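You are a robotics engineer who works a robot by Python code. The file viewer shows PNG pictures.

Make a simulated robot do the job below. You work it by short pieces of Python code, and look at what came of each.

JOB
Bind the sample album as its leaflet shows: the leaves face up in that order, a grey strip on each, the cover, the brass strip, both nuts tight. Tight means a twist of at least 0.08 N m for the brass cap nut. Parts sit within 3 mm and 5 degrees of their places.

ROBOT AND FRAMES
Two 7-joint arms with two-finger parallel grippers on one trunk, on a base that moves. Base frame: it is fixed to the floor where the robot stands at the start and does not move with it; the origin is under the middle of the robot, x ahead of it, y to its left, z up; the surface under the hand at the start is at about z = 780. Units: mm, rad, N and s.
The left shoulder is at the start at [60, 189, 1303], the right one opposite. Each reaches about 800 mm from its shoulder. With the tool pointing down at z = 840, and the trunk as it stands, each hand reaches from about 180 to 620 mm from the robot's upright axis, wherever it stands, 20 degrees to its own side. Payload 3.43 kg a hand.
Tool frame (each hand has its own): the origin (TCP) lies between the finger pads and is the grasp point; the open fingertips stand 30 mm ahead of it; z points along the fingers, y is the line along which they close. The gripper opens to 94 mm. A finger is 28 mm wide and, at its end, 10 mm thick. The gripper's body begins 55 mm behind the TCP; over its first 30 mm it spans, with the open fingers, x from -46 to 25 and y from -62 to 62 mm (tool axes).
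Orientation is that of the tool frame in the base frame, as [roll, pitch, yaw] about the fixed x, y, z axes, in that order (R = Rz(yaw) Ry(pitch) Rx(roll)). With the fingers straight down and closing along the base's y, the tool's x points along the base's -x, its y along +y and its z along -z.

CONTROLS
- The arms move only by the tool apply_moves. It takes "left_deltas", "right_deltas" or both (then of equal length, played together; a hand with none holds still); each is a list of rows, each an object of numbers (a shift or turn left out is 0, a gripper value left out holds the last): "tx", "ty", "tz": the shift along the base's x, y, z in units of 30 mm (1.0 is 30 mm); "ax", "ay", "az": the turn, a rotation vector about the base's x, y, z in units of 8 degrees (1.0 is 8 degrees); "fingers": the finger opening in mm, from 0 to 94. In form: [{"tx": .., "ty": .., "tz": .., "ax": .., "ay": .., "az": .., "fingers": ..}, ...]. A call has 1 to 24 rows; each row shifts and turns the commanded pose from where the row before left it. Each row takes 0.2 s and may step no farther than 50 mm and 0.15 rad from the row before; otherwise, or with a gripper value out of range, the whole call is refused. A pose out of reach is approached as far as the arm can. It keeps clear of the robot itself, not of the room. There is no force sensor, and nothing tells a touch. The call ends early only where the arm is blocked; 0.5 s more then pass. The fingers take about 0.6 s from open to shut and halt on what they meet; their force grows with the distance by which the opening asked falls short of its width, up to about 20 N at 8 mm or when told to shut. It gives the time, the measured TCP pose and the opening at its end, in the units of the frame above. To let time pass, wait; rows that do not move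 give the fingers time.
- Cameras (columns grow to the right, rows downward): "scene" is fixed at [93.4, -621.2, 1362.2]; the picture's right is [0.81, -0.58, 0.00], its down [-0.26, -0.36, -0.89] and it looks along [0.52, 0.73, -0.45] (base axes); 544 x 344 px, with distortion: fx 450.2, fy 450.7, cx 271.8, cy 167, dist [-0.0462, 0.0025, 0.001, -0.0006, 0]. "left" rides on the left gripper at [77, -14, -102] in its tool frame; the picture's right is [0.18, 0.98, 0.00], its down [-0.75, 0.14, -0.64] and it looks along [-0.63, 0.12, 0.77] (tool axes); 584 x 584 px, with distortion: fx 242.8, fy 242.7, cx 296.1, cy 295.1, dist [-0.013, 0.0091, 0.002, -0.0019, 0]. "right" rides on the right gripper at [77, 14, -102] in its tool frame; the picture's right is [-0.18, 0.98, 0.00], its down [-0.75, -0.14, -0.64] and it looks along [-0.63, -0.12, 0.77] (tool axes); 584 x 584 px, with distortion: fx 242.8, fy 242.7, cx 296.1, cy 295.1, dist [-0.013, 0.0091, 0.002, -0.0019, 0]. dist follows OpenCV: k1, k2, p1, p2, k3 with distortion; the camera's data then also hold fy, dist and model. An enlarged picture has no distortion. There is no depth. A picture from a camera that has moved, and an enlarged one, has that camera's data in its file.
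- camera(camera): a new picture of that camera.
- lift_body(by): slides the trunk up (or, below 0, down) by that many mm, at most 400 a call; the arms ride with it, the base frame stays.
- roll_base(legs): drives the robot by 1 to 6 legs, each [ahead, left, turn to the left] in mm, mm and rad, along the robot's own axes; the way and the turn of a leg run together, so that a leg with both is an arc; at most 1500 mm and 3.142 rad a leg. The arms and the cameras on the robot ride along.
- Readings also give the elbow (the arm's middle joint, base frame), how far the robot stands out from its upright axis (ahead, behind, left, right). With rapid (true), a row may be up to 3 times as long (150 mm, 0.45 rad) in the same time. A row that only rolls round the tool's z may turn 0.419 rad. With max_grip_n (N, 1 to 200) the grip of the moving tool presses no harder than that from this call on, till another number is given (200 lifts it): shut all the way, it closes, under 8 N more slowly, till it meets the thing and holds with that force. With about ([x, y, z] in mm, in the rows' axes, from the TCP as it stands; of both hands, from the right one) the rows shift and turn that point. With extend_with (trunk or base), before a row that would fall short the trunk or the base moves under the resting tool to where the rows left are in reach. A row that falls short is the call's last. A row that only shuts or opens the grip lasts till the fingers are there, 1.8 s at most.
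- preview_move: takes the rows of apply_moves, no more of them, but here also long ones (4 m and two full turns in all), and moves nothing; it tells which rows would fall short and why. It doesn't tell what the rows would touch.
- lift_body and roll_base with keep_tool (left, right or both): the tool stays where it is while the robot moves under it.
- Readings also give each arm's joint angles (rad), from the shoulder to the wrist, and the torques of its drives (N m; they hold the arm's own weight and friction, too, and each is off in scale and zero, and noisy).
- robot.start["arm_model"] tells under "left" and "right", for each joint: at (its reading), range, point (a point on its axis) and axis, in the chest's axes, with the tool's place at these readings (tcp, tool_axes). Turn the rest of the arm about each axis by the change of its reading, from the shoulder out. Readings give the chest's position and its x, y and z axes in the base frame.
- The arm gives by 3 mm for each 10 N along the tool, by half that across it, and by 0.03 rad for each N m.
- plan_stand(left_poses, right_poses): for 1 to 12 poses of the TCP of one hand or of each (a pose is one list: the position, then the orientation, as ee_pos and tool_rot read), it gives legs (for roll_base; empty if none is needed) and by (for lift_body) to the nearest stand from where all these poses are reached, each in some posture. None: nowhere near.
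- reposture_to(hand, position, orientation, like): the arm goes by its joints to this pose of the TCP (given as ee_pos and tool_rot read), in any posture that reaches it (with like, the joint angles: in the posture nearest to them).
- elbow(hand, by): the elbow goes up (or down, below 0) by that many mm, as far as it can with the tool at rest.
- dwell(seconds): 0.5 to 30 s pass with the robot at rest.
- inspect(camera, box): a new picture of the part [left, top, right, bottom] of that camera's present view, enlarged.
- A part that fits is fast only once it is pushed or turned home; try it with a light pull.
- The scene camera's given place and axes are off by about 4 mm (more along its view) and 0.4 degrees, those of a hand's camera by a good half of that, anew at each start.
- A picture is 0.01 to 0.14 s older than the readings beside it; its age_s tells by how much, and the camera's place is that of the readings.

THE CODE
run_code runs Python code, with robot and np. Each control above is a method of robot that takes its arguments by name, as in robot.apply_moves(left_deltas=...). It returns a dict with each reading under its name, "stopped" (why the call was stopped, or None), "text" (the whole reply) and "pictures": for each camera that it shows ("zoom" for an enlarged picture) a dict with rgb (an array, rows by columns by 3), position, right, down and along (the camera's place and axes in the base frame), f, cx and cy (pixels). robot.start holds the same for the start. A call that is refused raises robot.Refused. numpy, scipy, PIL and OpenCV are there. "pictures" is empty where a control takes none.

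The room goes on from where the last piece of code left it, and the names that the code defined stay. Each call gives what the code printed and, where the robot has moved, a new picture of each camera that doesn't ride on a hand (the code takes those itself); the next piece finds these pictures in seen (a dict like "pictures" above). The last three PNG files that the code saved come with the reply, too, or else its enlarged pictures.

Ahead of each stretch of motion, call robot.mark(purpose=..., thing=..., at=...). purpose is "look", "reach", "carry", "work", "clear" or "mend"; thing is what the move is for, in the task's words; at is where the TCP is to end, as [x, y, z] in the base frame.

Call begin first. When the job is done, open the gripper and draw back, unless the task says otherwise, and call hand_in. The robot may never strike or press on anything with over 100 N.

Request:
begin()

```text
The code runs in /workdir/runs/start0.
time_s: 0.0
left_ee_pos: [378.1, 361.4, 1061.3]
left_tool_rot: [3.141, -0.001, -3.141]
left_gripper_width: 93.8
left_joint angles: [0.499, 0.534, 0.396, 1.831, 0.002, 0.38, -0.501]
left_joint torques: [-0.55, -11.81, -6.88, -3.0, 0.09, -0.01, -0.1]
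left_elbow: [257.9, 297.4, 1508.7]
right_ee_pos: [489.5, -356.1, 1116.9]
right_tool_rot: [3.14, -0.002, -3.141]
right_gripper_width: 94.0
right_joint angles: [0.374, 0.775, 0.049, 1.576, 0.0, 0.742, -0.374]
right_joint torques: [-0.67, -17.6, -7.63, -4.05, 0.31, 0.05, 0.07]
right_elbow: [293.4, -281.9, 1498.0]
trunk travel left (down, up): [-875.0, 115.0]
robot x, y, heading: [1.7, 4.3, -0.001]
stands out: [542.0, 230.0, 424.0, 418.0]
chest position: [2.7, -0.1, 1302.3]
chest axes: [[1.0, 0.0, -0.0019], [0.0, 1.0, 0.0], [0.0019, 0.0, 1.0]]
at 0 s; pictures: scene
```

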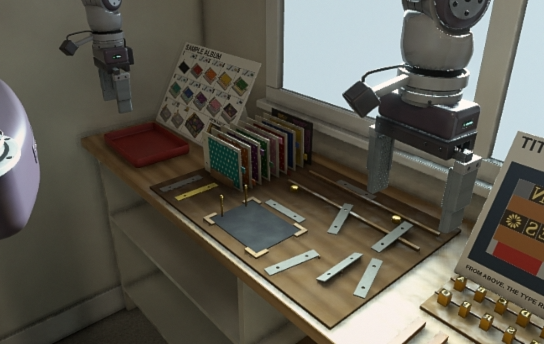

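```python
import numpy as np, json
from PIL import Image
print({k:(v if k not in('pictures','arm_model') else '..') for k,v in robot.start.items()})
print(robot.start['arm_model'])
def save(p,name,scale=1):
    im=Image.fromarray(p['rgb'])
    if scale!=1: im=im.resize((int(im.width*scale),int(im.height*scale)),Image.LANCZOS)
    im.save(name)
r=robot.camera(camera='left'); L0=r['pictures']['left']; save(L0,'l.png',1.5)
r=robot.camera(camera='right'); R0=r['pictures']['right']; save(R0,'r.png',1.5)
print({k:v for k,v in L0.items() if k!='rgb'})
r=robot.inspect(camera='scene',box=[150,35,270,150]); save(r['pictures']['zoom'],'z.png')
print({k:v for k,v in r['pictures']['zoom'].items() if k!='rgb'}, r['pictures']['zoom']['rgb'].shape)
```

```text
{'stopped': None, 'text': 'time_s: 0.0\nleft_ee_pos: [378.1, 361.4, 1061.3]\nleft_tool_rot: [3.141, -0.001, -3.141]\nleft_gripper_width: 93.8\nleft_joint angles: [0.499, 0.534, 0.396, 1.831, 0.002, 0.38, -0.501]\nleft_joint torques: [-0.55, -11.81, -6.88, -3.0, 0.09, -0.01, -0.1]\nleft_elbow: [257.9, 297.4, 1508.7]\nright_ee_pos: [489.5, -356.1, 1116.9]\nright_tool_rot: [3.14, -0.002, -3.141]\nright_gripper_width: 94.0\nright_joint angles: [0.374, 0.775, 0.049, 1.576, 0.0, 0.742, -0.374]\nright_joint torques: [-0.67, -17.6, -7.63, -4.05, 0.31, 0.05, 0.07]\nright_elbow: [293.4, -281.9, 1498.0]\ntrunk travel left (down, up): [-875.0, 115.0]\nrobot x, y, heading: [1.7, 4.3, -0.001]\nstands out: [542.0, 230.0, 424.0, 418.0]\nchest position: [2.7, -0.1, 1302.3]\nchest axes: [[1.0, 0.0, -0.0019], [0.0, 1.0, 0.0], [0.0019, 0.0, 1.0]]', 'time_s': 0.0, 'left_ee_pos': [378.1, 361.4, 1061.3], 'left_tool_rot': [3.141, -0.001, -3.141], 'left_gripper_width': 93.8, 'left_joint angles': [0.499, 0.534, 0.396, 1.831, 0.002, 0.38, -0.501], 'left_joint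 torques': [-0.55, -11.81, -6.88, -3.0, 0.09, -0.01, -0.1], 'left_elbow': [257.9, 297.4, 1508.7], 'right_ee_pos': [489.5, -356.1, 1116.9], 'right_tool_rot': [3.14, -0.002, -3.141], 'right_gripper_width': 94.0, 'right_joint angles': [0.374, 0.775, 0.049, 1.576, 0.0, 0.742, -0.374], 'right_joint torques': [-0.67, -17.6, -7.63, -4.05, 0.31, 0.05, 0.07], 'right_elbow': [293.4, -281.9, 1498.0], 'trunk travel left (down, up)': [-875.0, 115.0], 'robot x, y, heading': [1.7, 4.3, -0.001], 'stands out': [542.0, 230.0, 424.0, 418.0], 'chest position': [2.7, -0.1, 1302.3], 'chest axes': [[1.0, 0.0, -0.0019], [0.0, 1.0, 0.0], [0.0019, 0.0, 1.0]], 'pictures': '..', 'arm_model': '..'}
{'left': {'at': [0.49986, 0.53355, 0.39689, 1.83015, 0.00087, 0.38013, -0.50073], 'range': [[-2.25147, 2.25147], [-0.31416, 2.70526], [-0.45379, 1.65806], [0.03491, 2.56563], [-2.86234, 2.86234], [-2.00713, 0.95993], [-3.00197, 3.00197]], 'point': [[57.7, 188.8, -99.5], [57.5, 188.8, 0.5], [128.1, 227.5, 137.4], [257.9, 298.4, 204.7], [314.6, 329.3, 137.3], [374.9, 362.0, -33.3], [375.1, 362.0, -103.3]], 'axis': [[-0.0019, 0.0, 1.0], [-0.4792, 0.8777, -0.0009], [-0.4792, 0.8777, -0.0009], [-0.4792, 0.8777, -0.0009], [-0.3281, -0.1782, 0.9277], [-0.48, 0.8773, -0.0012], [-0.0028, -0.0001, 1.0]], 'slides': [False, False, False, False, False, False, False], 'tcp': [375.5, 362.1, -238.3], 'tool_axes': [[-1.0, 0.0, -0.0028], [0.0, 1.0, 0.0001], [0.0028, 0.0001, -1.0]]}, 'right': {'at': [0.3735, 0.77493, 0.04922, 1.57568, 0.00035, 0.74107, -0.37385], 'range': [[-2.25147, 2.25147], [-0.31416, 2.70526], [-0.45379, 1.65806], [0.03491, 2.56563], [-2.86234, 2.86234], [-2.00713, 0.95993], [-3.00197, 3.00197]], 'point': [[57.7, -188.9, -99.5], [57.5, -188.9, 0.5], [160.7, -229.4, 114.1], [291.0, -280.5, 196.8], [369.3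, -311.2, 156.6], [485.3, -356.6, 21.2], [485.5, -356.6, -48.8]], 'axis': [[0.0019, 0.0, -1.0], [0.3649, 0.931, 0.0007], [0.3649, 0.931, 0.0007], [0.3649, 0.931, 0.0007], [0.6305, -0.2466, -0.736], [0.3652, 0.9309, 0.001], [0.0028, -0.0001, -1.0]], 'slides': [False, False, False, False, False, False, False], 'tcp': [485.9, -356.6, -183.8], 'tool_axes': [[-1.0, 0.0, -0.0028], [0.0, 1.0, -0.0001], [0.0028, -0.0001, -1.0]]}}
{'position': array([ 303.1,  347.8, 1164.2]), 'right': array([-0.184 ,  0.9829,  0.0012]), 'down': array([0.7542, 0.1404, 0.6414]), 'along': array([ 0.6303,  0.1189, -0.7672]), 'f': 242.8, 'cx': 296.1, 'cy': 295.1, 'fy': 242.7, 'dist': array([-0.013 ,  0.0091,  0.002 , -0.0019,  0.    ]), 'model': 'radial', 'age_s': 0.044}
{'position': array([  93.4, -621.2, 1362.2]), 'right': array([ 0.8133, -0.5819,  0.    ]), 'down': array([-0.2605, -0.3642, -0.8942]), 'along': array([ 0.5203,  0.7272, -0.4478]), 'f': 1341.8, 'cx': 457.3, 'cy': 396.2, 'age_s': 0.069} (346, 544, 3)
at 0 s; pictures: l.png, r.png, z.png
```

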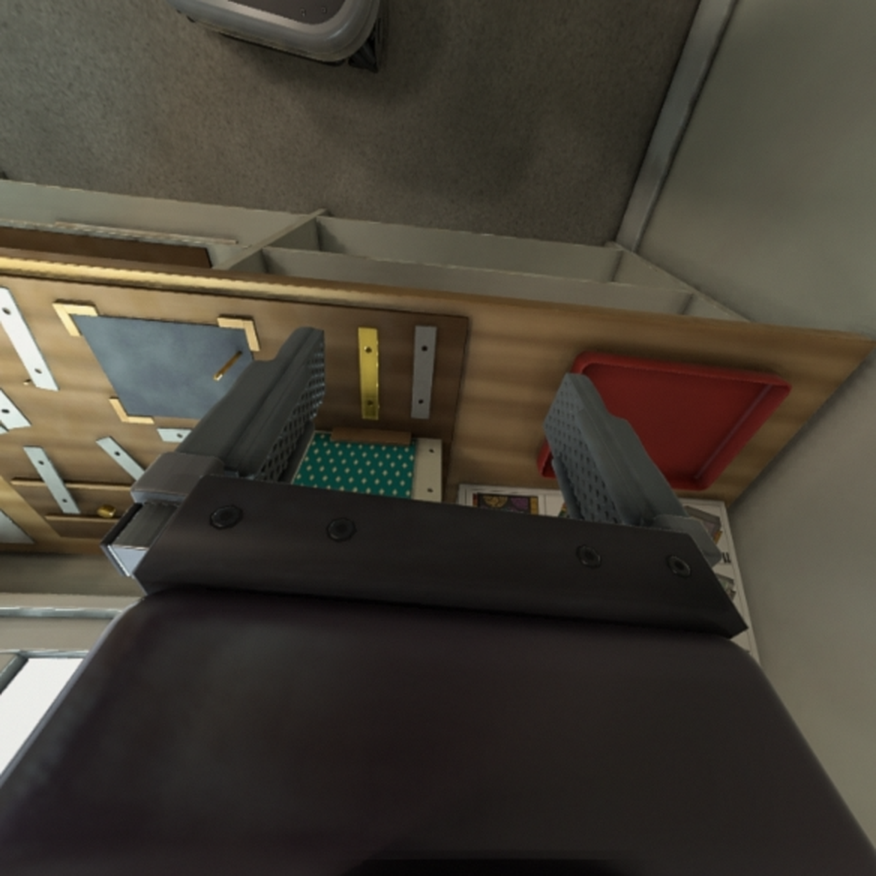

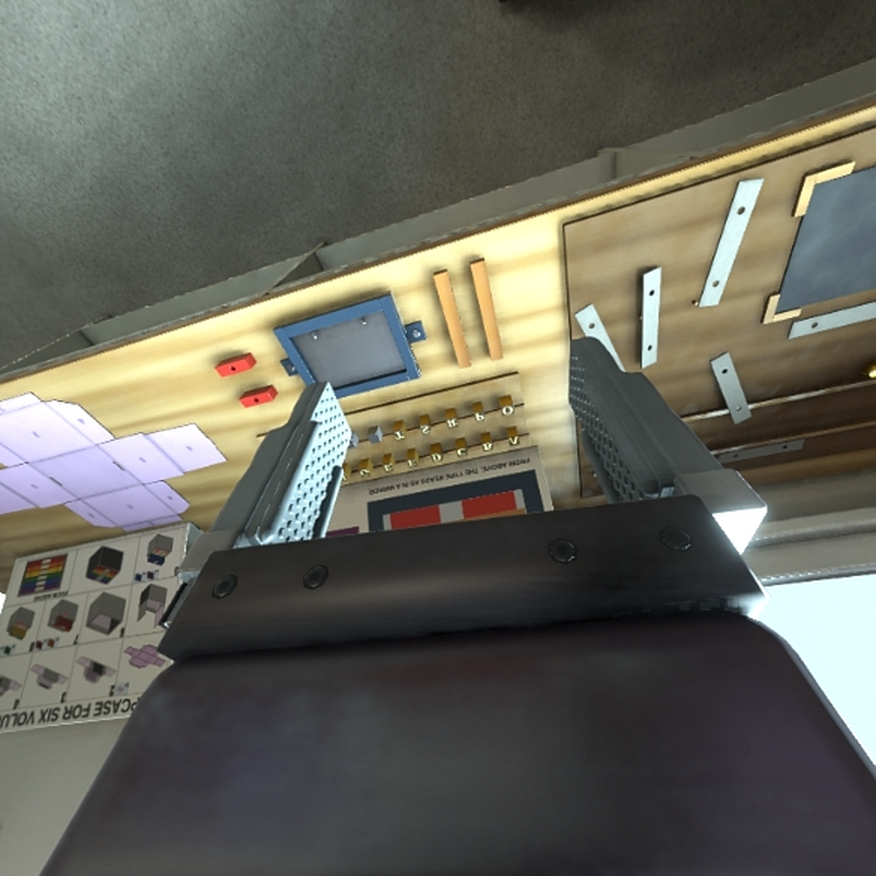

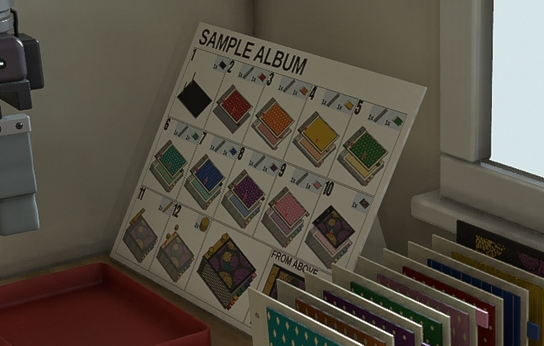

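```python
def zoom(cam,box,name=None,scale=1,gain=None):
    r=robot.inspect(camera=cam,box=[int(b) for b in box]); p=r['pictures']['zoom']
    if name:
        q=dict(p)
        if gain: q['rgb']=np.clip(255*(p['rgb']/255.)**gain,0,255).astype(np.uint8)
        save(q,name,scale)
    return p
a=zoom('scene',[175,40,265,97],'a.png',2,0.7)
b=zoom('scene',[160,68,250,125],'b.png',2,0.7)
c=zoom('scene',[150,92,240,149],'c.png',2,0.7)
```

```text
at 0 s; pictures: a.png, b.png, c.png
```

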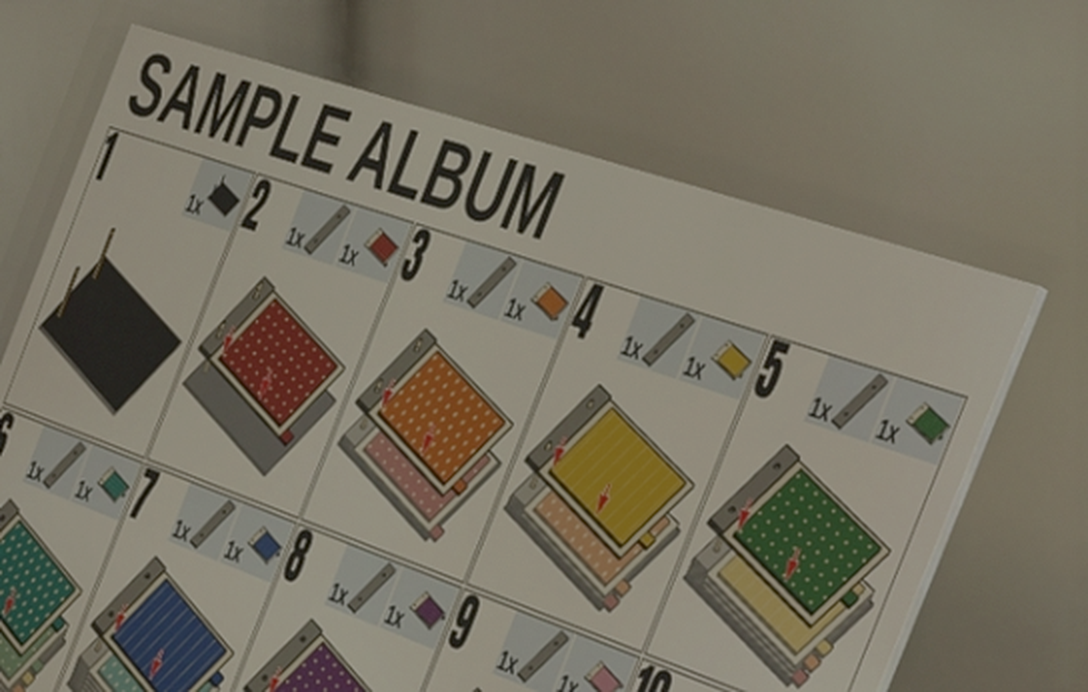

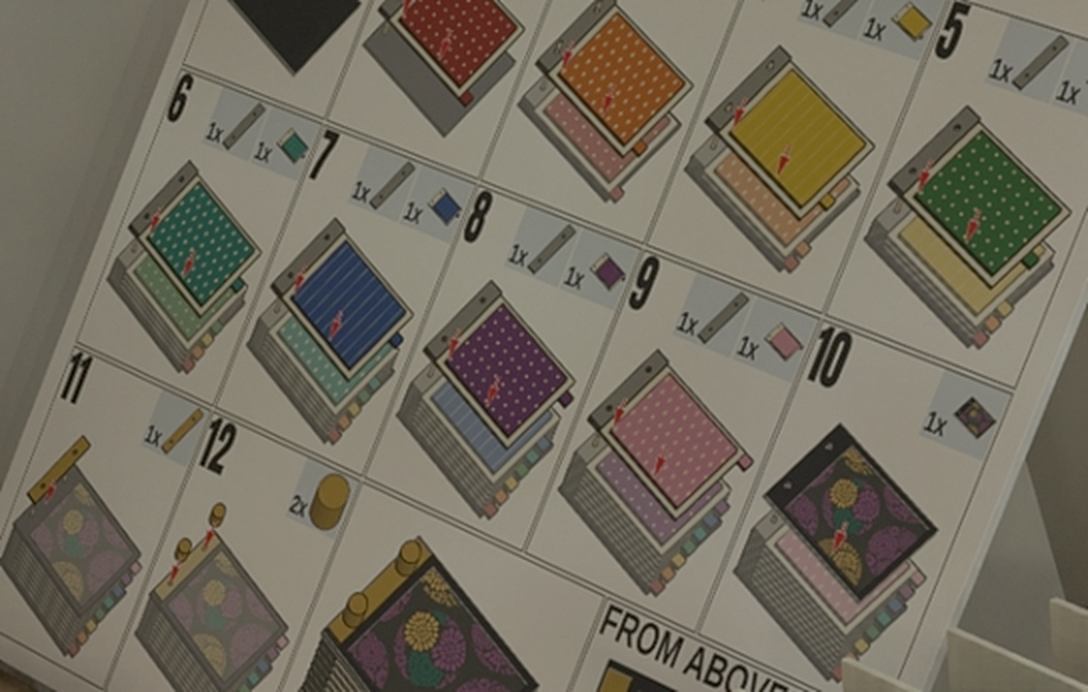

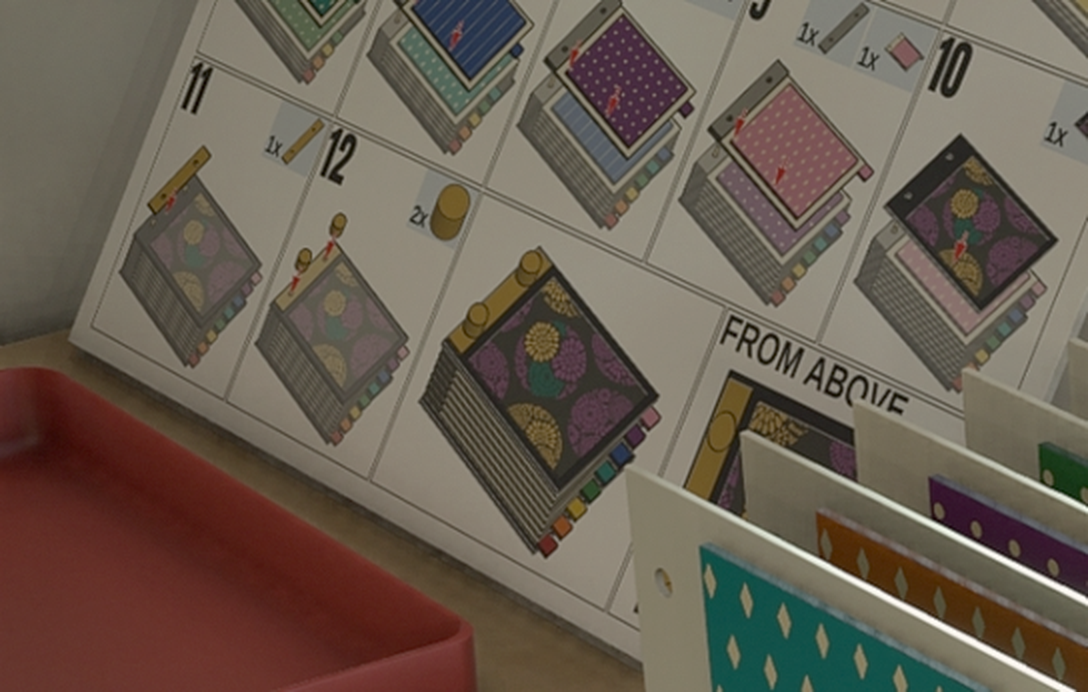

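```python
a=zoom('scene',[195,100,325,195],'a.png',2,0.7)
b=zoom('scene',[140,160,320,275],'b.png',2,0.7)
c=zoom('scene',[255,160,465,330],'c.png',2,0.7)
```

```text
at 0 s; pictures: a.png, b.png, c.png
```

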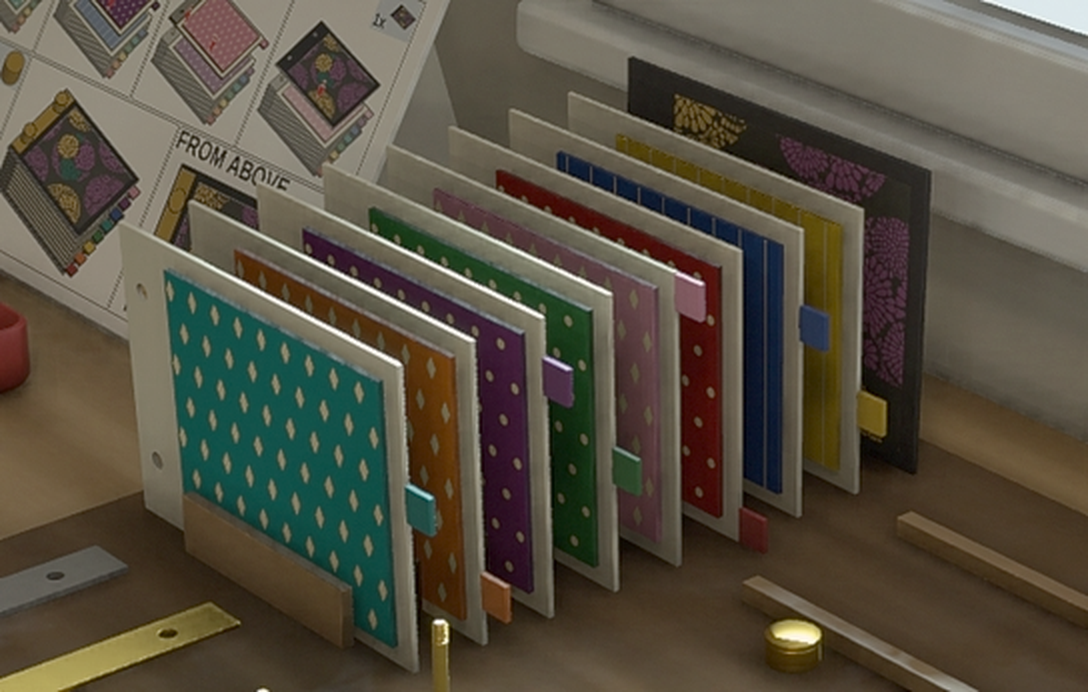

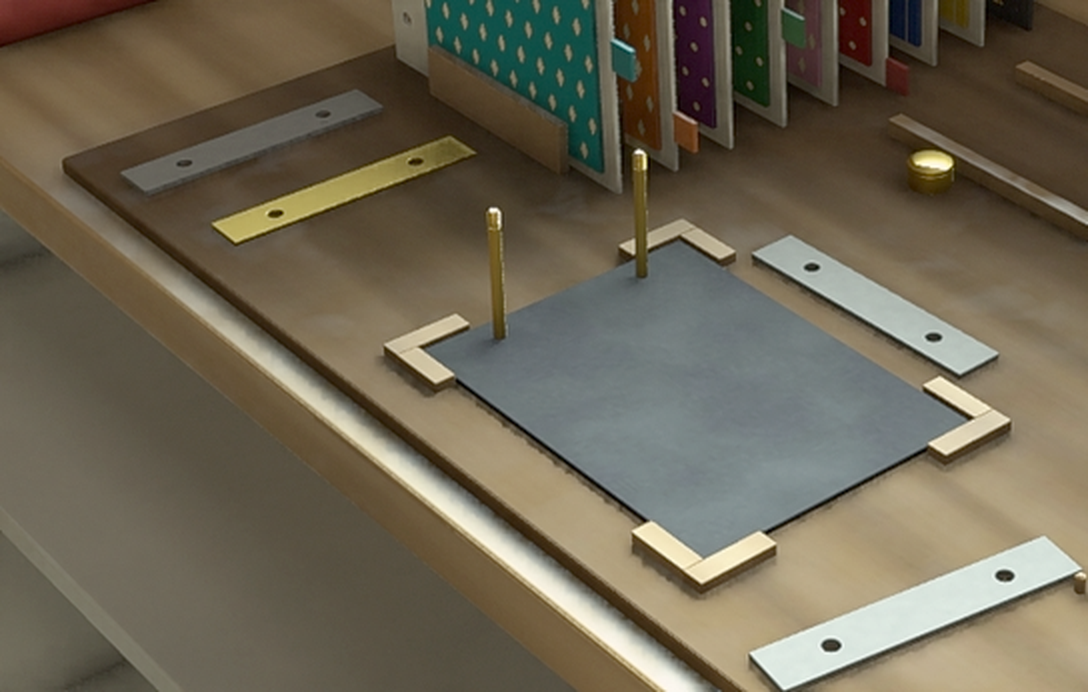

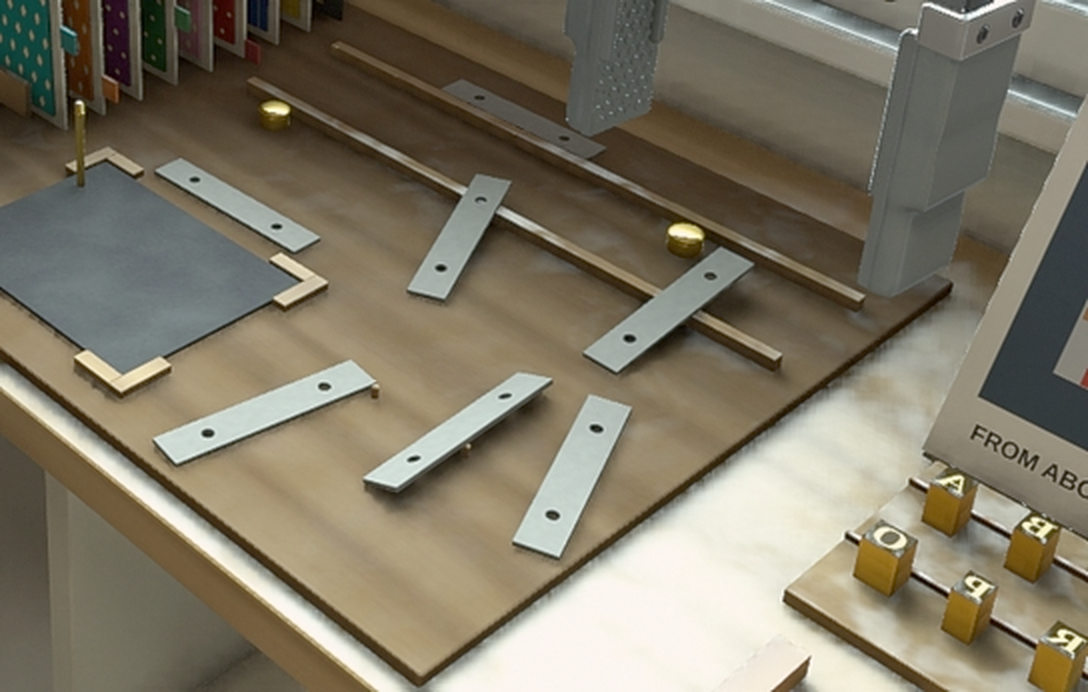

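```python
import cv2
def ray(p,u,v):
    u=np.asarray(u,float); v=np.asarray(v,float)
    if p.get('dist') is not None:
        K=np.array([[p['f'],0,p['cx']],[0,p.get('fy',p['f']),p['cy']],[0,0,1]])
        x,y=cv2.undistortPoints(np.array([[[u,v]]],float),K,np.array(p['dist'],float))[0,0]
    else:
        x=(u-p['cx'])/p['f']; y=(v-p['cy'])/p.get('fy',p['f'])
    d=x*np.array(p['right'])+y*np.array(p['down'])+np.array(p['along'])
    return np.array(p['position'],float), d/np.linalg.norm(d)
def onz(p,u,v,z):
    o,d=ray(p,u,v); return o+d*(z-o[2])/d[2]
def proj(p,X):
    X=np.asarray(X,float)-np.array(p['position'])
    x=X@np.array(p['right']); y=X@np.array(p['down']); z=X@np.array(p['along'])
    x=x/z; y=y/z
    if p.get('dist') is not None:
        k1,k2,p1,p2,k3=p['dist']; r2=x*x+y*y; k=1+k1*r2+k2*r2*r2+k3*r2**3
        x,y=x*k+2*p1*x*y+p2*(r2+2*x*x), y*k+p1*(r2+2*y*y)+2*p2*x*y
    return np.stack([p['f']*x+p['cx'],p.get('fy',p['f'])*y+p['cy']],-1)
def tri(rays):
    A=np.zeros((3,3));b=np.zeros(3)
    for o,d in rays:
        M=np.eye(3)-np.outer(d,d);A+=M;b+=M@o
    X=np.linalg.solve(A,b)
    return X,[float(np.linalg.norm(np.cross(X-o,d))) for o,d in rays]
np.set_printoptions(precision=2,suppress=True,linewidth=160)
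SA,SB,SC=a,b,c
LA=zoom('left',[20,180,200,360],'a.png',2,0.8)
LB=zoom('left',[190,190,330,330],'b.png',2,0.8)
RA=zoom('right',[370,90,584,304],'c.png',2,0.8)
print(LA['rgb'].shape,LA['f'],RA['f'])
```

```text
(584, 584, 3) 784.5 655.5
at 0 s; pictures: a.png, b.png, c.png
```

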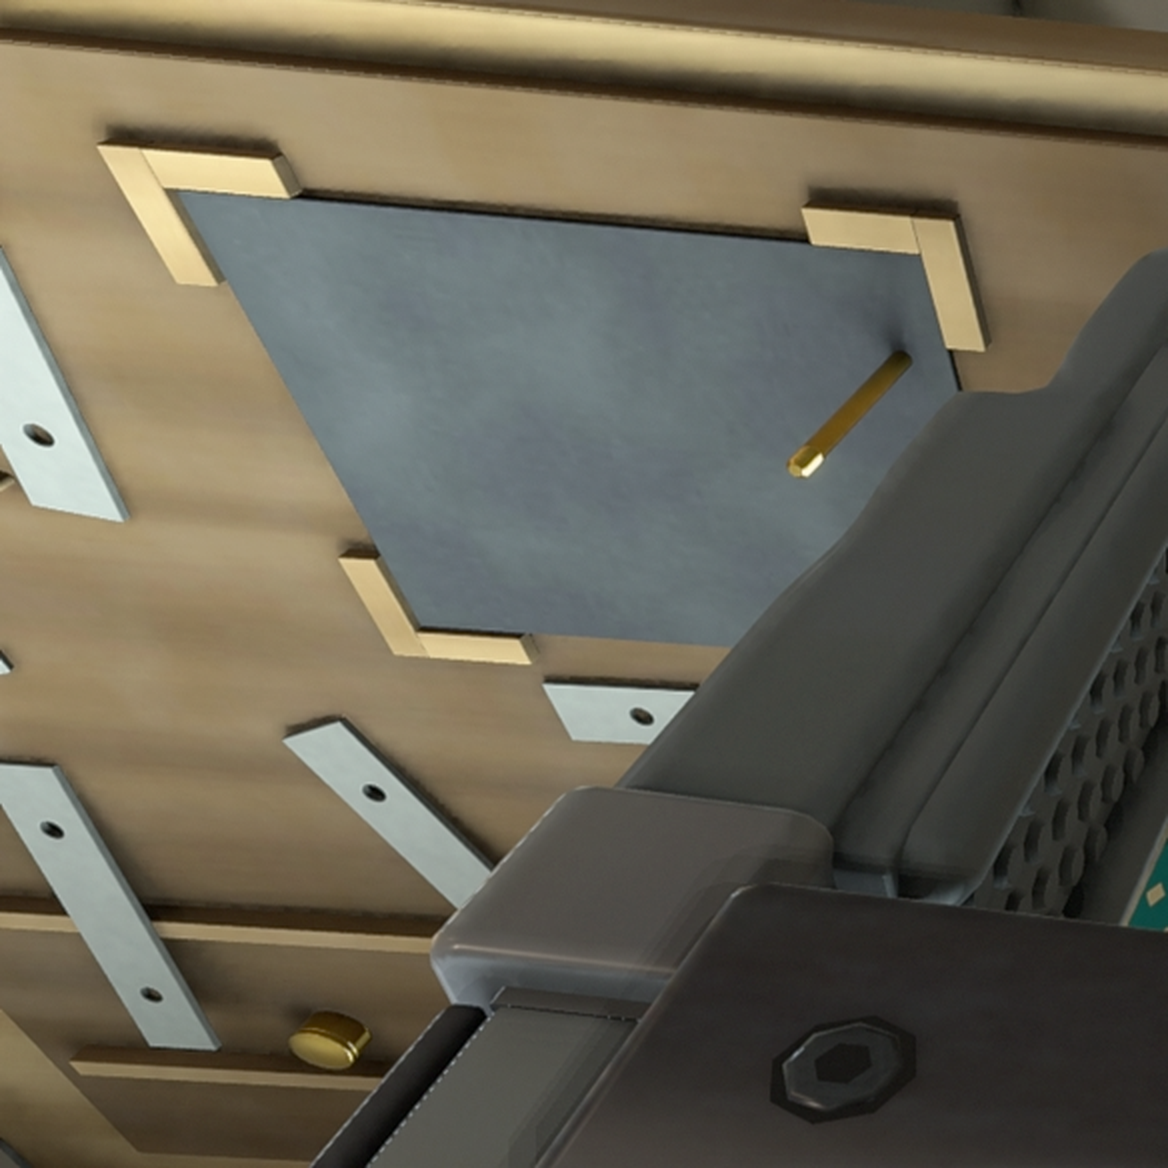

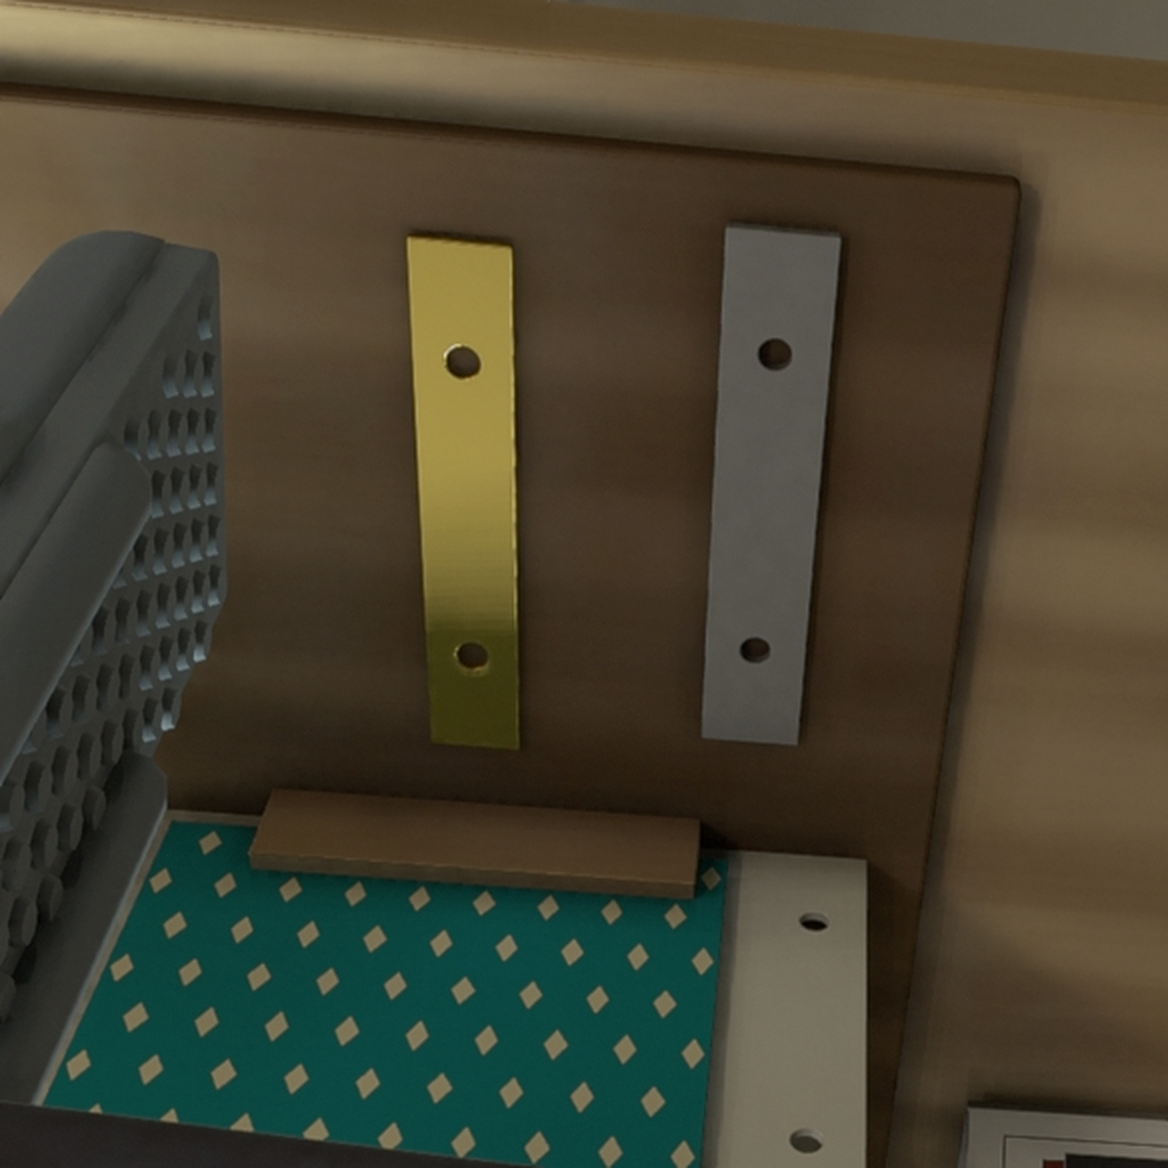

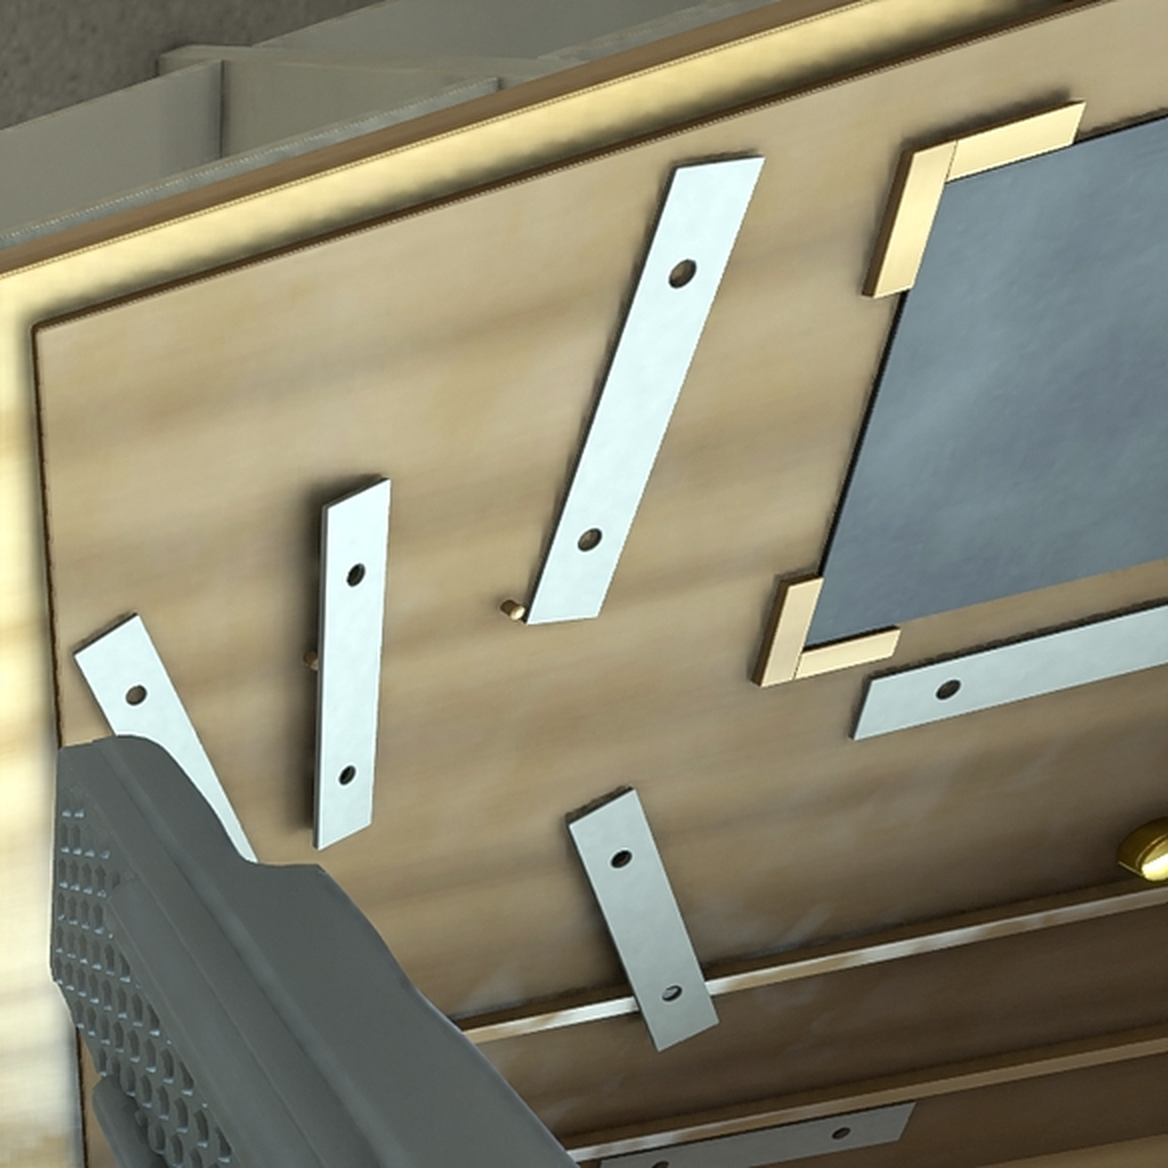

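```python
def r2(p,u,v,s=2): return ray(p,(u+.5)/s-.5,(v+.5)/s-.5)
F={
'post1top':[(SB,494,212),(LA,799,468)],
'post1base':[(SB,500,336),(LA,902,358)],
'c--':[(SB,700,585),(LA,98,144),(RA,912,152)],
'c+-':[(SB,1010,421),(LA,395,654),(RA,763,686)],
'c-+':[(SB,384,347),(LA,958,219)],
'br1':[(SB,276,214),(LB,462,361)],'br2':[(SB,415,161),(LB,471,655)],
's1a':[(SB,184,163),(LB,774,354)],'s1b':[(SB,323,114),(LB,755,650)],
's2a':[(SB,934,337),(LA,642,716),(RA,948,689)],
's3a':[(SB,831,645),(RA,682,273)],'s3b':[(SB,1005,575),(RA,590,540),(LA,39,435)],
's4a':[(SC,414,458),(RA,356,574)],'s4b':[(SC,505,396),(RA,347,775)],
's5a':[(SC,552,515),(RA,136,694)],
's6a':[(SC,441,268),(RA,621,858),(LA,374,793)],'s6b':[(SC,481,200),(RA,672,993)],
's7a':[(SC,629,338),(LA,52,829)],'s7b':[(SC,710,276),(LA,151,994)],
's8a':[(SC,480,98),(RA,841,1133)],
'tealTop':[(SA,141,291),(LB,806,1140)],'tealBot':[(SA,157,461),(LB,814,922)],
}
for k,v in F.items():
    X,e=tri([r2(*t) for t in v]); print(k,X,np.round(e,1))
```

```text
post1top [516.57 163.23 850.05] [3. 3.]
post1base [516.28 162.87 794.91] [3.3 3.3]
c-- [497.07 -10.11 794.39] [5.9 1.9 4.7]
c+- [643.     3.18 795.54] [5.9 1.4 5. ]
c-+ [476.31 181.96 794.79] [3.5 3.5]
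br1 [487.73 299.63 794.34] [3.6 3.6]
br2 [555.99 305.16 795.38] [3.5 3.5]
s1a [473.75 359.5  796.26] [4. 4.]
s1b [542.51 365.52 796.47] [3.6 3.6]
s2a [656.61  65.64 793.67] [5.6 1.2 4.9]
s3a [524.19 -42.8  772.38] [2.3 2.3]
s3b [584.86 -64.16 793.21] [5.5 4.8 1.4]
s4a [ 591.17 -123.39  779.35] [3.2 3.2]
s4b [ 663.86 -113.24  777.85] [3.7 3.7]
s5a [ 618.71 -190.16  778.18] [3.8 3.8]
s6a [702.26 -23.19 796.07] [5.5 4.6 1.1]
s6b [793.18  38.27 771.65] [3.6 3.6]
s7a [ 734.04 -127.94  796.55] [2.8 2.8]
s7b [ 802.63 -122.51  805.22] [2.8 2.8]
s8a [913.98 162.58 748.63] [3.4 3.4]
tealTop [595.08 387.39 888.99] [2.6 2.6]
tealBot [597.79 387.9  818.84] [3.5 3.5]
at 0 s; pictures: none, as the robot has not moved
```

```python
SP=zoom('scene',[205,175,265,220],'a.png',2,0.7)
SF=zoom('scene',[340,90,500,245],'b.png',2,0.7)
SG=zoom('scene',[50,15,170,125],'c.png',2,0.7)
print(SP['f'],SF['f'],SG['f'])
```

```text
3460.2 991.3 1383.0
at 0 s; pictures: a.png, b.png, c.png
```

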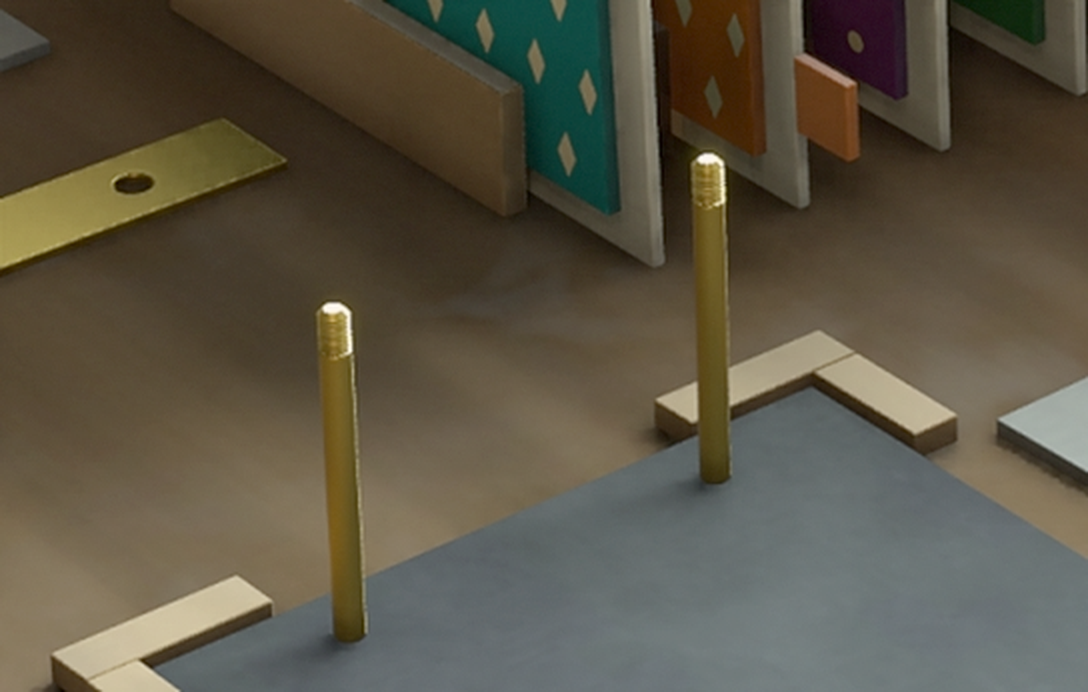

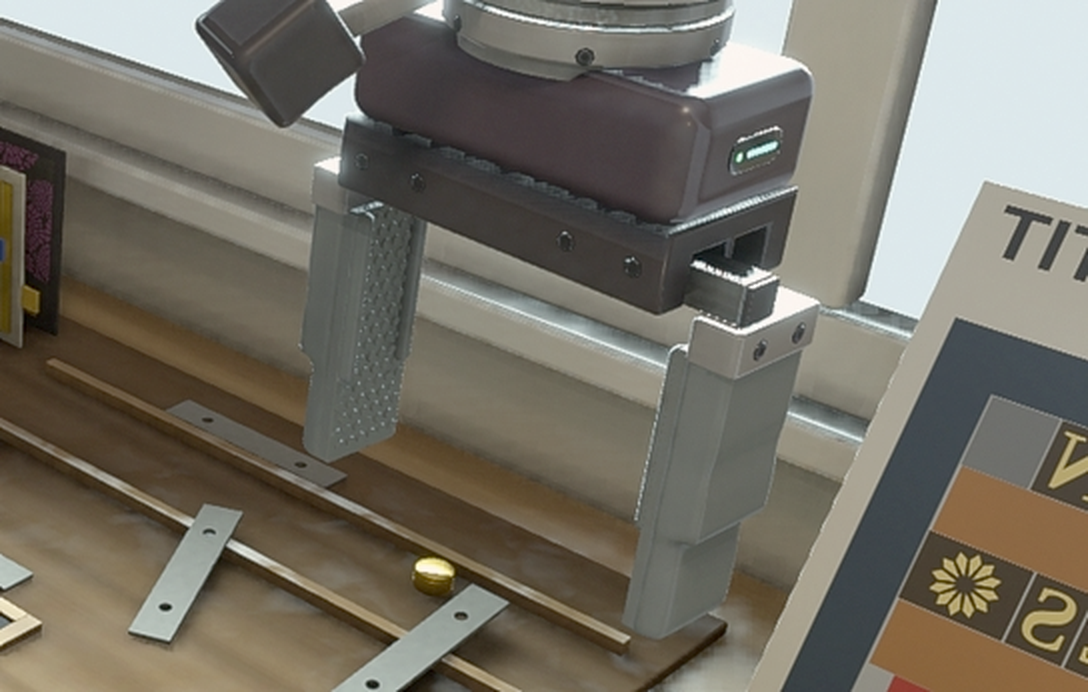

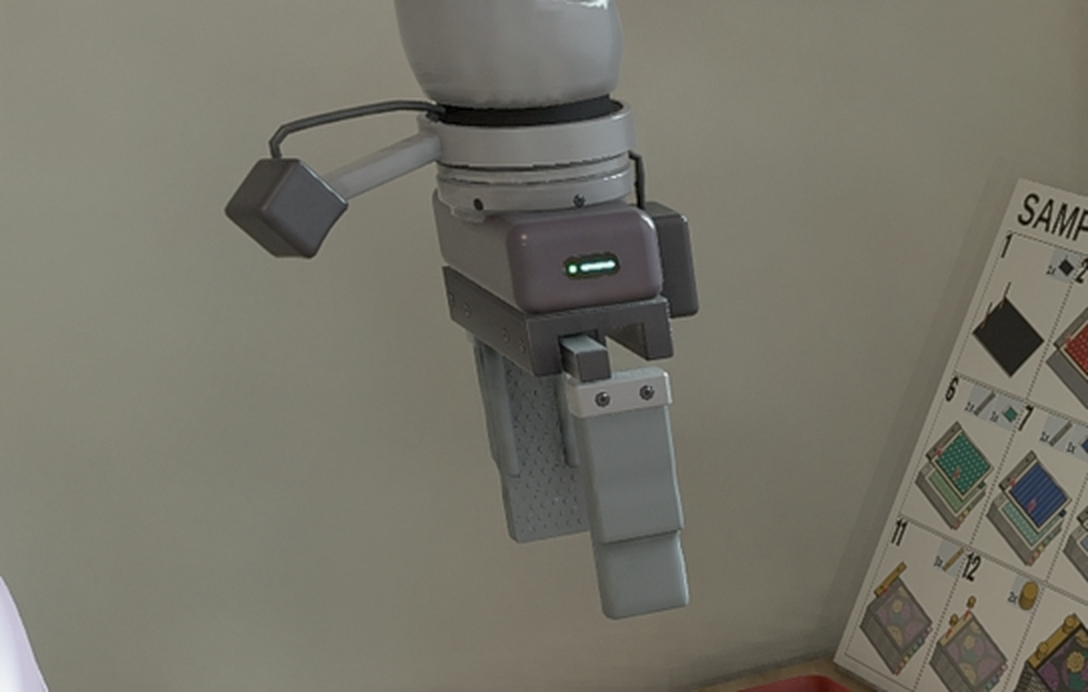

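```python
from scipy.spatial.transform import Rotation as Rot
from scipy.optimize import least_squares
from scipy import ndimage as ndi
SIZE={'scene':(544,344),'left':(584,584),'right':(584,584)}
BASE={'scene':robot.start['pictures']['scene'],'left':L0,'right':R0}
def zat(cam,uv,half=None):
    W,H=SIZE[cam]
    hw=half or (45 if cam=='scene' else 48); hh=int(round(hw*H/W))
    u=int(round(min(max(uv[0],hw),W-hw))); v=int(round(min(max(uv[1],hh),H-hh)))
    p=zoom(cam,[u-hw,v-hh,u+hw,v+hh]); p['cam']=cam
    return p
def blob(p,uv,rad,dark=True,show=None):
    # ellipse fit of a hole's rim: radial edge search about uv
    g=p['rgb'].astype(float).mean(2)
    c=np.array(uv,float)
    for it in range(4):
        ang=np.linspace(0,2*np.pi,48,endpoint=False); rs=np.arange(0,rad*1.9,0.25)
        xs=c[0]+np.outer(np.cos(ang),rs); ys=c[1]+np.outer(np.sin(ang),rs)
        pr=ndi.map_coordinates(g,[ys,xs],order=1,mode='nearest')
        out=np.median(pr[:,rs>rad*1.25]); inn=np.percentile(pr[:,rs<rad*0.8],30 if dark else 70)
        th=(out+inn)/2; pts=[]
        for i in range(len(ang)):
            m=(pr[i]<th) if dark else (pr[i]>th)
            m=m&(rs<rad*1.45)
            k=np.where(m)[0]
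            if len(k)==0: continue
            k=k[-1]
            if k+1>=len(rs) or rs[k+1]>=rad*1.45: continue
            t=(th-pr[i,k])/(pr[i,k+1]-pr[i,k]+1e-9); r=rs[k]+0.25*np.clip(t,0,1)
            pts.append(c+r*np.array([np.cos(ang[i]),np.sin(ang[i])]))
        pts=np.array(pts,np.float32)
        if len(pts)<8: return c,None
        e=cv2.fitEllipse(pts); c=np.array(e[0])
    return c,e
def crop(p,uv,h=24,s=4,e=None,marks=()):
    M=np.array([[s,0,(h-uv[0])*s],[0,s,(h-uv[1])*s]],float)
    im=cv2.warpAffine(p['rgb'],M,(2*h*s,2*h*s),flags=cv2.INTER_CUBIC)
    if e is not None:
        cv2.ellipse(im,(((e[0][0]-uv[0]+h)*s,(e[0][1]-uv[1]+h)*s),(e[1][0]*s,e[1][1]*s),e[2]),(255,0,0),1)
    for m in marks:
        cv2.drawMarker(im,(int(round((m[0]-uv[0]+h)*s)),int(round((m[1]-uv[1]+h)*s))),(255,0,0),cv2.MARKER_CROSS,9,1)
    return im
def sheet(ims,name,n=8,labels=None):
    h,w=ims[0].shape[:2]; rows=(len(ims)+n-1)//n
    S=np.zeros((rows*h,min(n,len(ims))*w,3),np.uint8)
    for i,im in enumerate(ims):
        im=im.copy()
        if labels: cv2.putText(im,labels[i],(2,12),cv2.FONT_HERSHEY_SIMPLEX,0.45,(0,255,0),1)
        S[i//n*h:(i//n+1)*h,i%n*w:(i%n+1)*w]=im
    Image.fromarray(S).save(name)
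camof={id(SA):'scene',id(SB):'scene',id(SC):'scene',id(LA):'left',id(LB):'left',id(RA):'right'}
F['s2b']=[(SB,812,267)]; F['s5b']=[(SC,596,428)]; F['s8b']=[(SC,565,138)]
OBS=[]  # (name, cam, picture-geometry, uv, view id)
def geo(p): return {k:v for k,v in p.items() if k!='rgb'}
ims=[];lab=[]
for k,v in F.items():
    if k[0] in 'pc': continue
    for t in v:
        cam=camof[id(t[0])]; o,d=r2(*t); X=o+d*((790-o[2])/d[2])
        if k.startswith('teal'): X=o+d*((597-o[0])/d[0])
        p=zat(cam,proj(BASE[cam],X)); uv=proj(p,X); rad=3.3*p['f']/((X-o)@p['along'])
        c,e=blob(p,uv,rad)
        ims.append(crop(p,c,18,4,e)); lab.append(k+cam[0])
        OBS.append([k,cam,geo(p),c,cam+'0'])
sheet(ims,'a.png',8,lab)
```

```text
at 0 s; pictures: a.png
```

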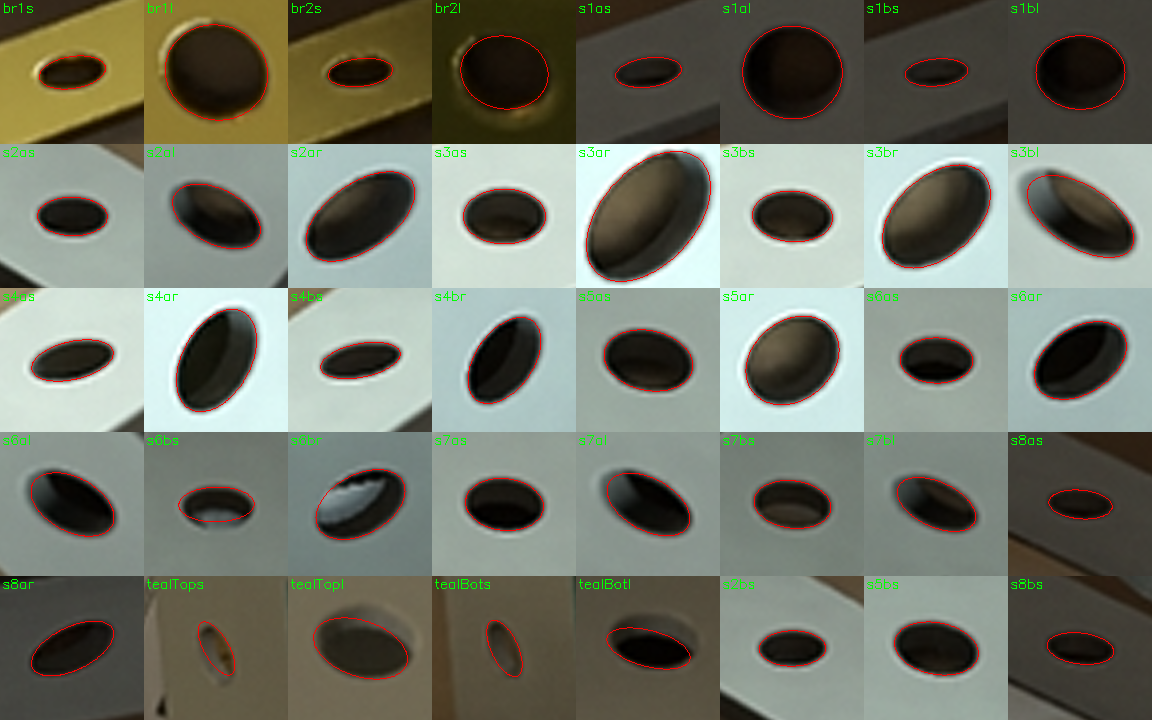

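```python
CAL={c:np.zeros(6) for c in ('scene','left','right')}
def fix(p,cam=None,cal=None):
    cam=cam or p['cam']; d=(cal or CAL)[cam]
    A=np.stack([p['right'],p['down'],p['along']],1).astype(float)
    U,_,Vt=np.linalg.svd(A); A=U@Vt
    B=A@Rot.from_rotvec(d[3:]).as_matrix()
    q=dict(p); q['position']=np.array(p['position'])+A@d[:3]; q['right'],q['down'],q['along']=B.T
    return q
for k in ['post1top','post1base','c--','c+-','c-+']:
    for t in F[k]:
        cam=camof[id(t[0])]
        OBS.append([k,cam,geo(t[0]),(np.array(t[1:])+.5)/2-.5,cam+'0'])
OBS=[o for o in OBS if not (o[0].startswith('teal') or o[0] in('post1top','post1base'))]
for k,uv in (('p1',(334.5,306)),('p2',(708,157))):
    OBS.append([k,'scene',geo(SP),(np.array(uv)+.5)/2-.5,'scene0'])
OBS.append(['p1','left',geo(LA),(np.array((797,469))+.5)/2-.5,'left0'])
PTS={}
def BA(obs,extra,verbose=True,viewsig=(0.25,0.0008)):
    global CAL
    names=sorted({o[0] for o in obs}); views=sorted({o[4] for o in obs if o[1]!='scene'})
    P0=[]
    for n in names:
        if n in PTS: P0.append(PTS[n]); continue
        o=[o for o in obs if o[0]==n][0]; P0.append(onz(fix(o[2],o[1]),*o[3],850 if n[0]=='p' else 790))
    x0=np.concatenate([CAL['scene'],CAL['left'],CAL['right'],np.zeros(6*len(views)),np.ravel(P0)])
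    def unpack(x):
        cal={'scene':x[:6],'left':x[6:12],'right':x[12:18]}
        vv={v:x[18+6*i:24+6*i] for i,v in enumerate(views)}
        P={n:x[18+6*len(views)+3*i:][:3] for i,n in enumerate(names)}
        return cal,vv,P
    def res(x,rep=False):
        cal,vv,P=unpack(x); r=[]
        for n,cam,g,uv,view in obs:
            q=fix(g,cam,{cam:cal[cam]+(vv[view] if view in vv else 0)})
            dist=(P[n]-q['position'])@q['along']
            e=(proj(q,P[n])-uv)*dist/g['f']
            sg=0.0003*abs(dist)+0.03
            if n[0]=='c': sg*=2.5
            r+=list(e/sg)
            if rep and np.abs(e/sg).max()>2.5: print('  big',n,view,e)
        r+=list(cal['scene']/np.array([3,3,6,.005,.005,.005]))
        for c in('left','right'): r+=list(cal[c]/np.array([1.7,1.7,3,.003,.003,.003]))
        for v in views: r+=list(vv[v]/np.array([viewsig[0]]*3+[viewsig[1]]*3))
        r+=extra(P)
        return np.array(r)
    s=least_squares(res,x0,loss='soft_l1',f_scale=2,x_scale='jac')
    cal,vv,P=unpack(s.x); CAL={k:v.copy() for k,v in cal.items()}; PTS.update({k:v.copy() for k,v in P.items()})
    cov=np.linalg.pinv(s.jac.T@s.jac); _,_,sd=unpack(np.sqrt(np.diag(cov)))
    if verbose:
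        res(s.x,True); print('cost',s.cost,len(s.fun))
        for c in CAL: print(c,CAL[c][:3],np.degrees(CAL[c][3:]))
        for n in names: print(n,P[n],sd[n])
    return vv
def extra(P):
    r=[]
    flat=[k for k in P if k[:2] in('s1','s2','s3','s5','s8')]
    zs=np.mean([P[k][2] for k in flat]); r+=[(P[k][2]-zs)/0.1 for k in flat]
    r.append((P['br1'][2]-P['br2'][2])/0.1)
    prs=[('s%da'%i,'s%db'%i) for i in range(1,9)]+[('br1','br2'),('p1','p2')]
    D=[np.linalg.norm(P[a]-P[b]) for a,b in prs]; r+=[(d-np.mean(D))/0.1 for d in D]
    r.append((np.mean(D)-70)/2)
    r.append((P['p1'][2]-P['p2'][2])/0.1)
    r+=[(P['c--'][2]-P['c+-'][2])/.1,(P['c--'][2]-P['c-+'][2])/.1]
    return r
BA(OBS,extra)
print(np.linalg.norm(PTS['p1']-PTS['p2']))
```

```text
cost 10.179345815986839 149
scene [ 2.58 -1.85  2.79] [-0.02  0.25 -0.14]
left [ 0.33  1.27 -0.48] [0.13 0.21 0.02]
right [-0.7  -2.46  0.05] [ 0.07 -0.07 -0.06]
br1 [493.73 300.67 790.8 ] [2.1  1.8  2.61]
br2 [563.33 306.39 790.79] [2.28 1.87 2.62]
c+- [645.62   2.69 793.41] [2.43 1.47 2.59]
c-+ [480.98 181.88 793.36] [2.04 1.53 2.58]
c-- [499.06 -11.43 793.38] [2.03 1.38 2.58]
p1 [521.84 162.43 848.67] [2.04 1.48 2.38]
p2 [591.44 168.62 848.69] [2.23 1.67 2.38]
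s1a [480.16 361.35 791.67] [2.11 2.   2.63]
s1b [549.75 367.61 791.67] [2.28 2.08 2.63]
s2a [659.45  65.31 791.67] [2.47 1.5  2.63]
s2b [651.27 134.68 791.67] [2.5  1.63 2.63]
s3a [517.39 -60.11 791.67] [2.05 1.38 2.63]
s3b [587.09 -64.96 791.69] [2.24 1.41 2.63]
s4a [ 583.25 -135.87  795.46] [2.26 1.47 2.75]
s4b [ 652.53 -126.92  795.29] [2.48 1.5  2.72]
s5a [ 611.99 -198.82  791.67] [2.31 1.51 2.63]
s5b [ 674.59 -167.83  791.66] [2.53 1.55 2.63]
s6a [705.43 -23.61 793.73] [2.61 1.5  2.67]
s6b [766.97   8.97 799.39] [2.85 1.58 2.7 ]
s7a [ 740.73 -129.48  794.32] [2.8  1.6  2.76]
s7b [ 809.83 -123.88  802.89] [3.06 1.66 2.77]
s8a [864.05 109.58 791.67] [3.25 1.82 2.63]
s8b [870.46  40.02 791.68] [3.27 1.76 2.63]
69.87645540780113
at 0 s; pictures: none, as the robot has not moved
```

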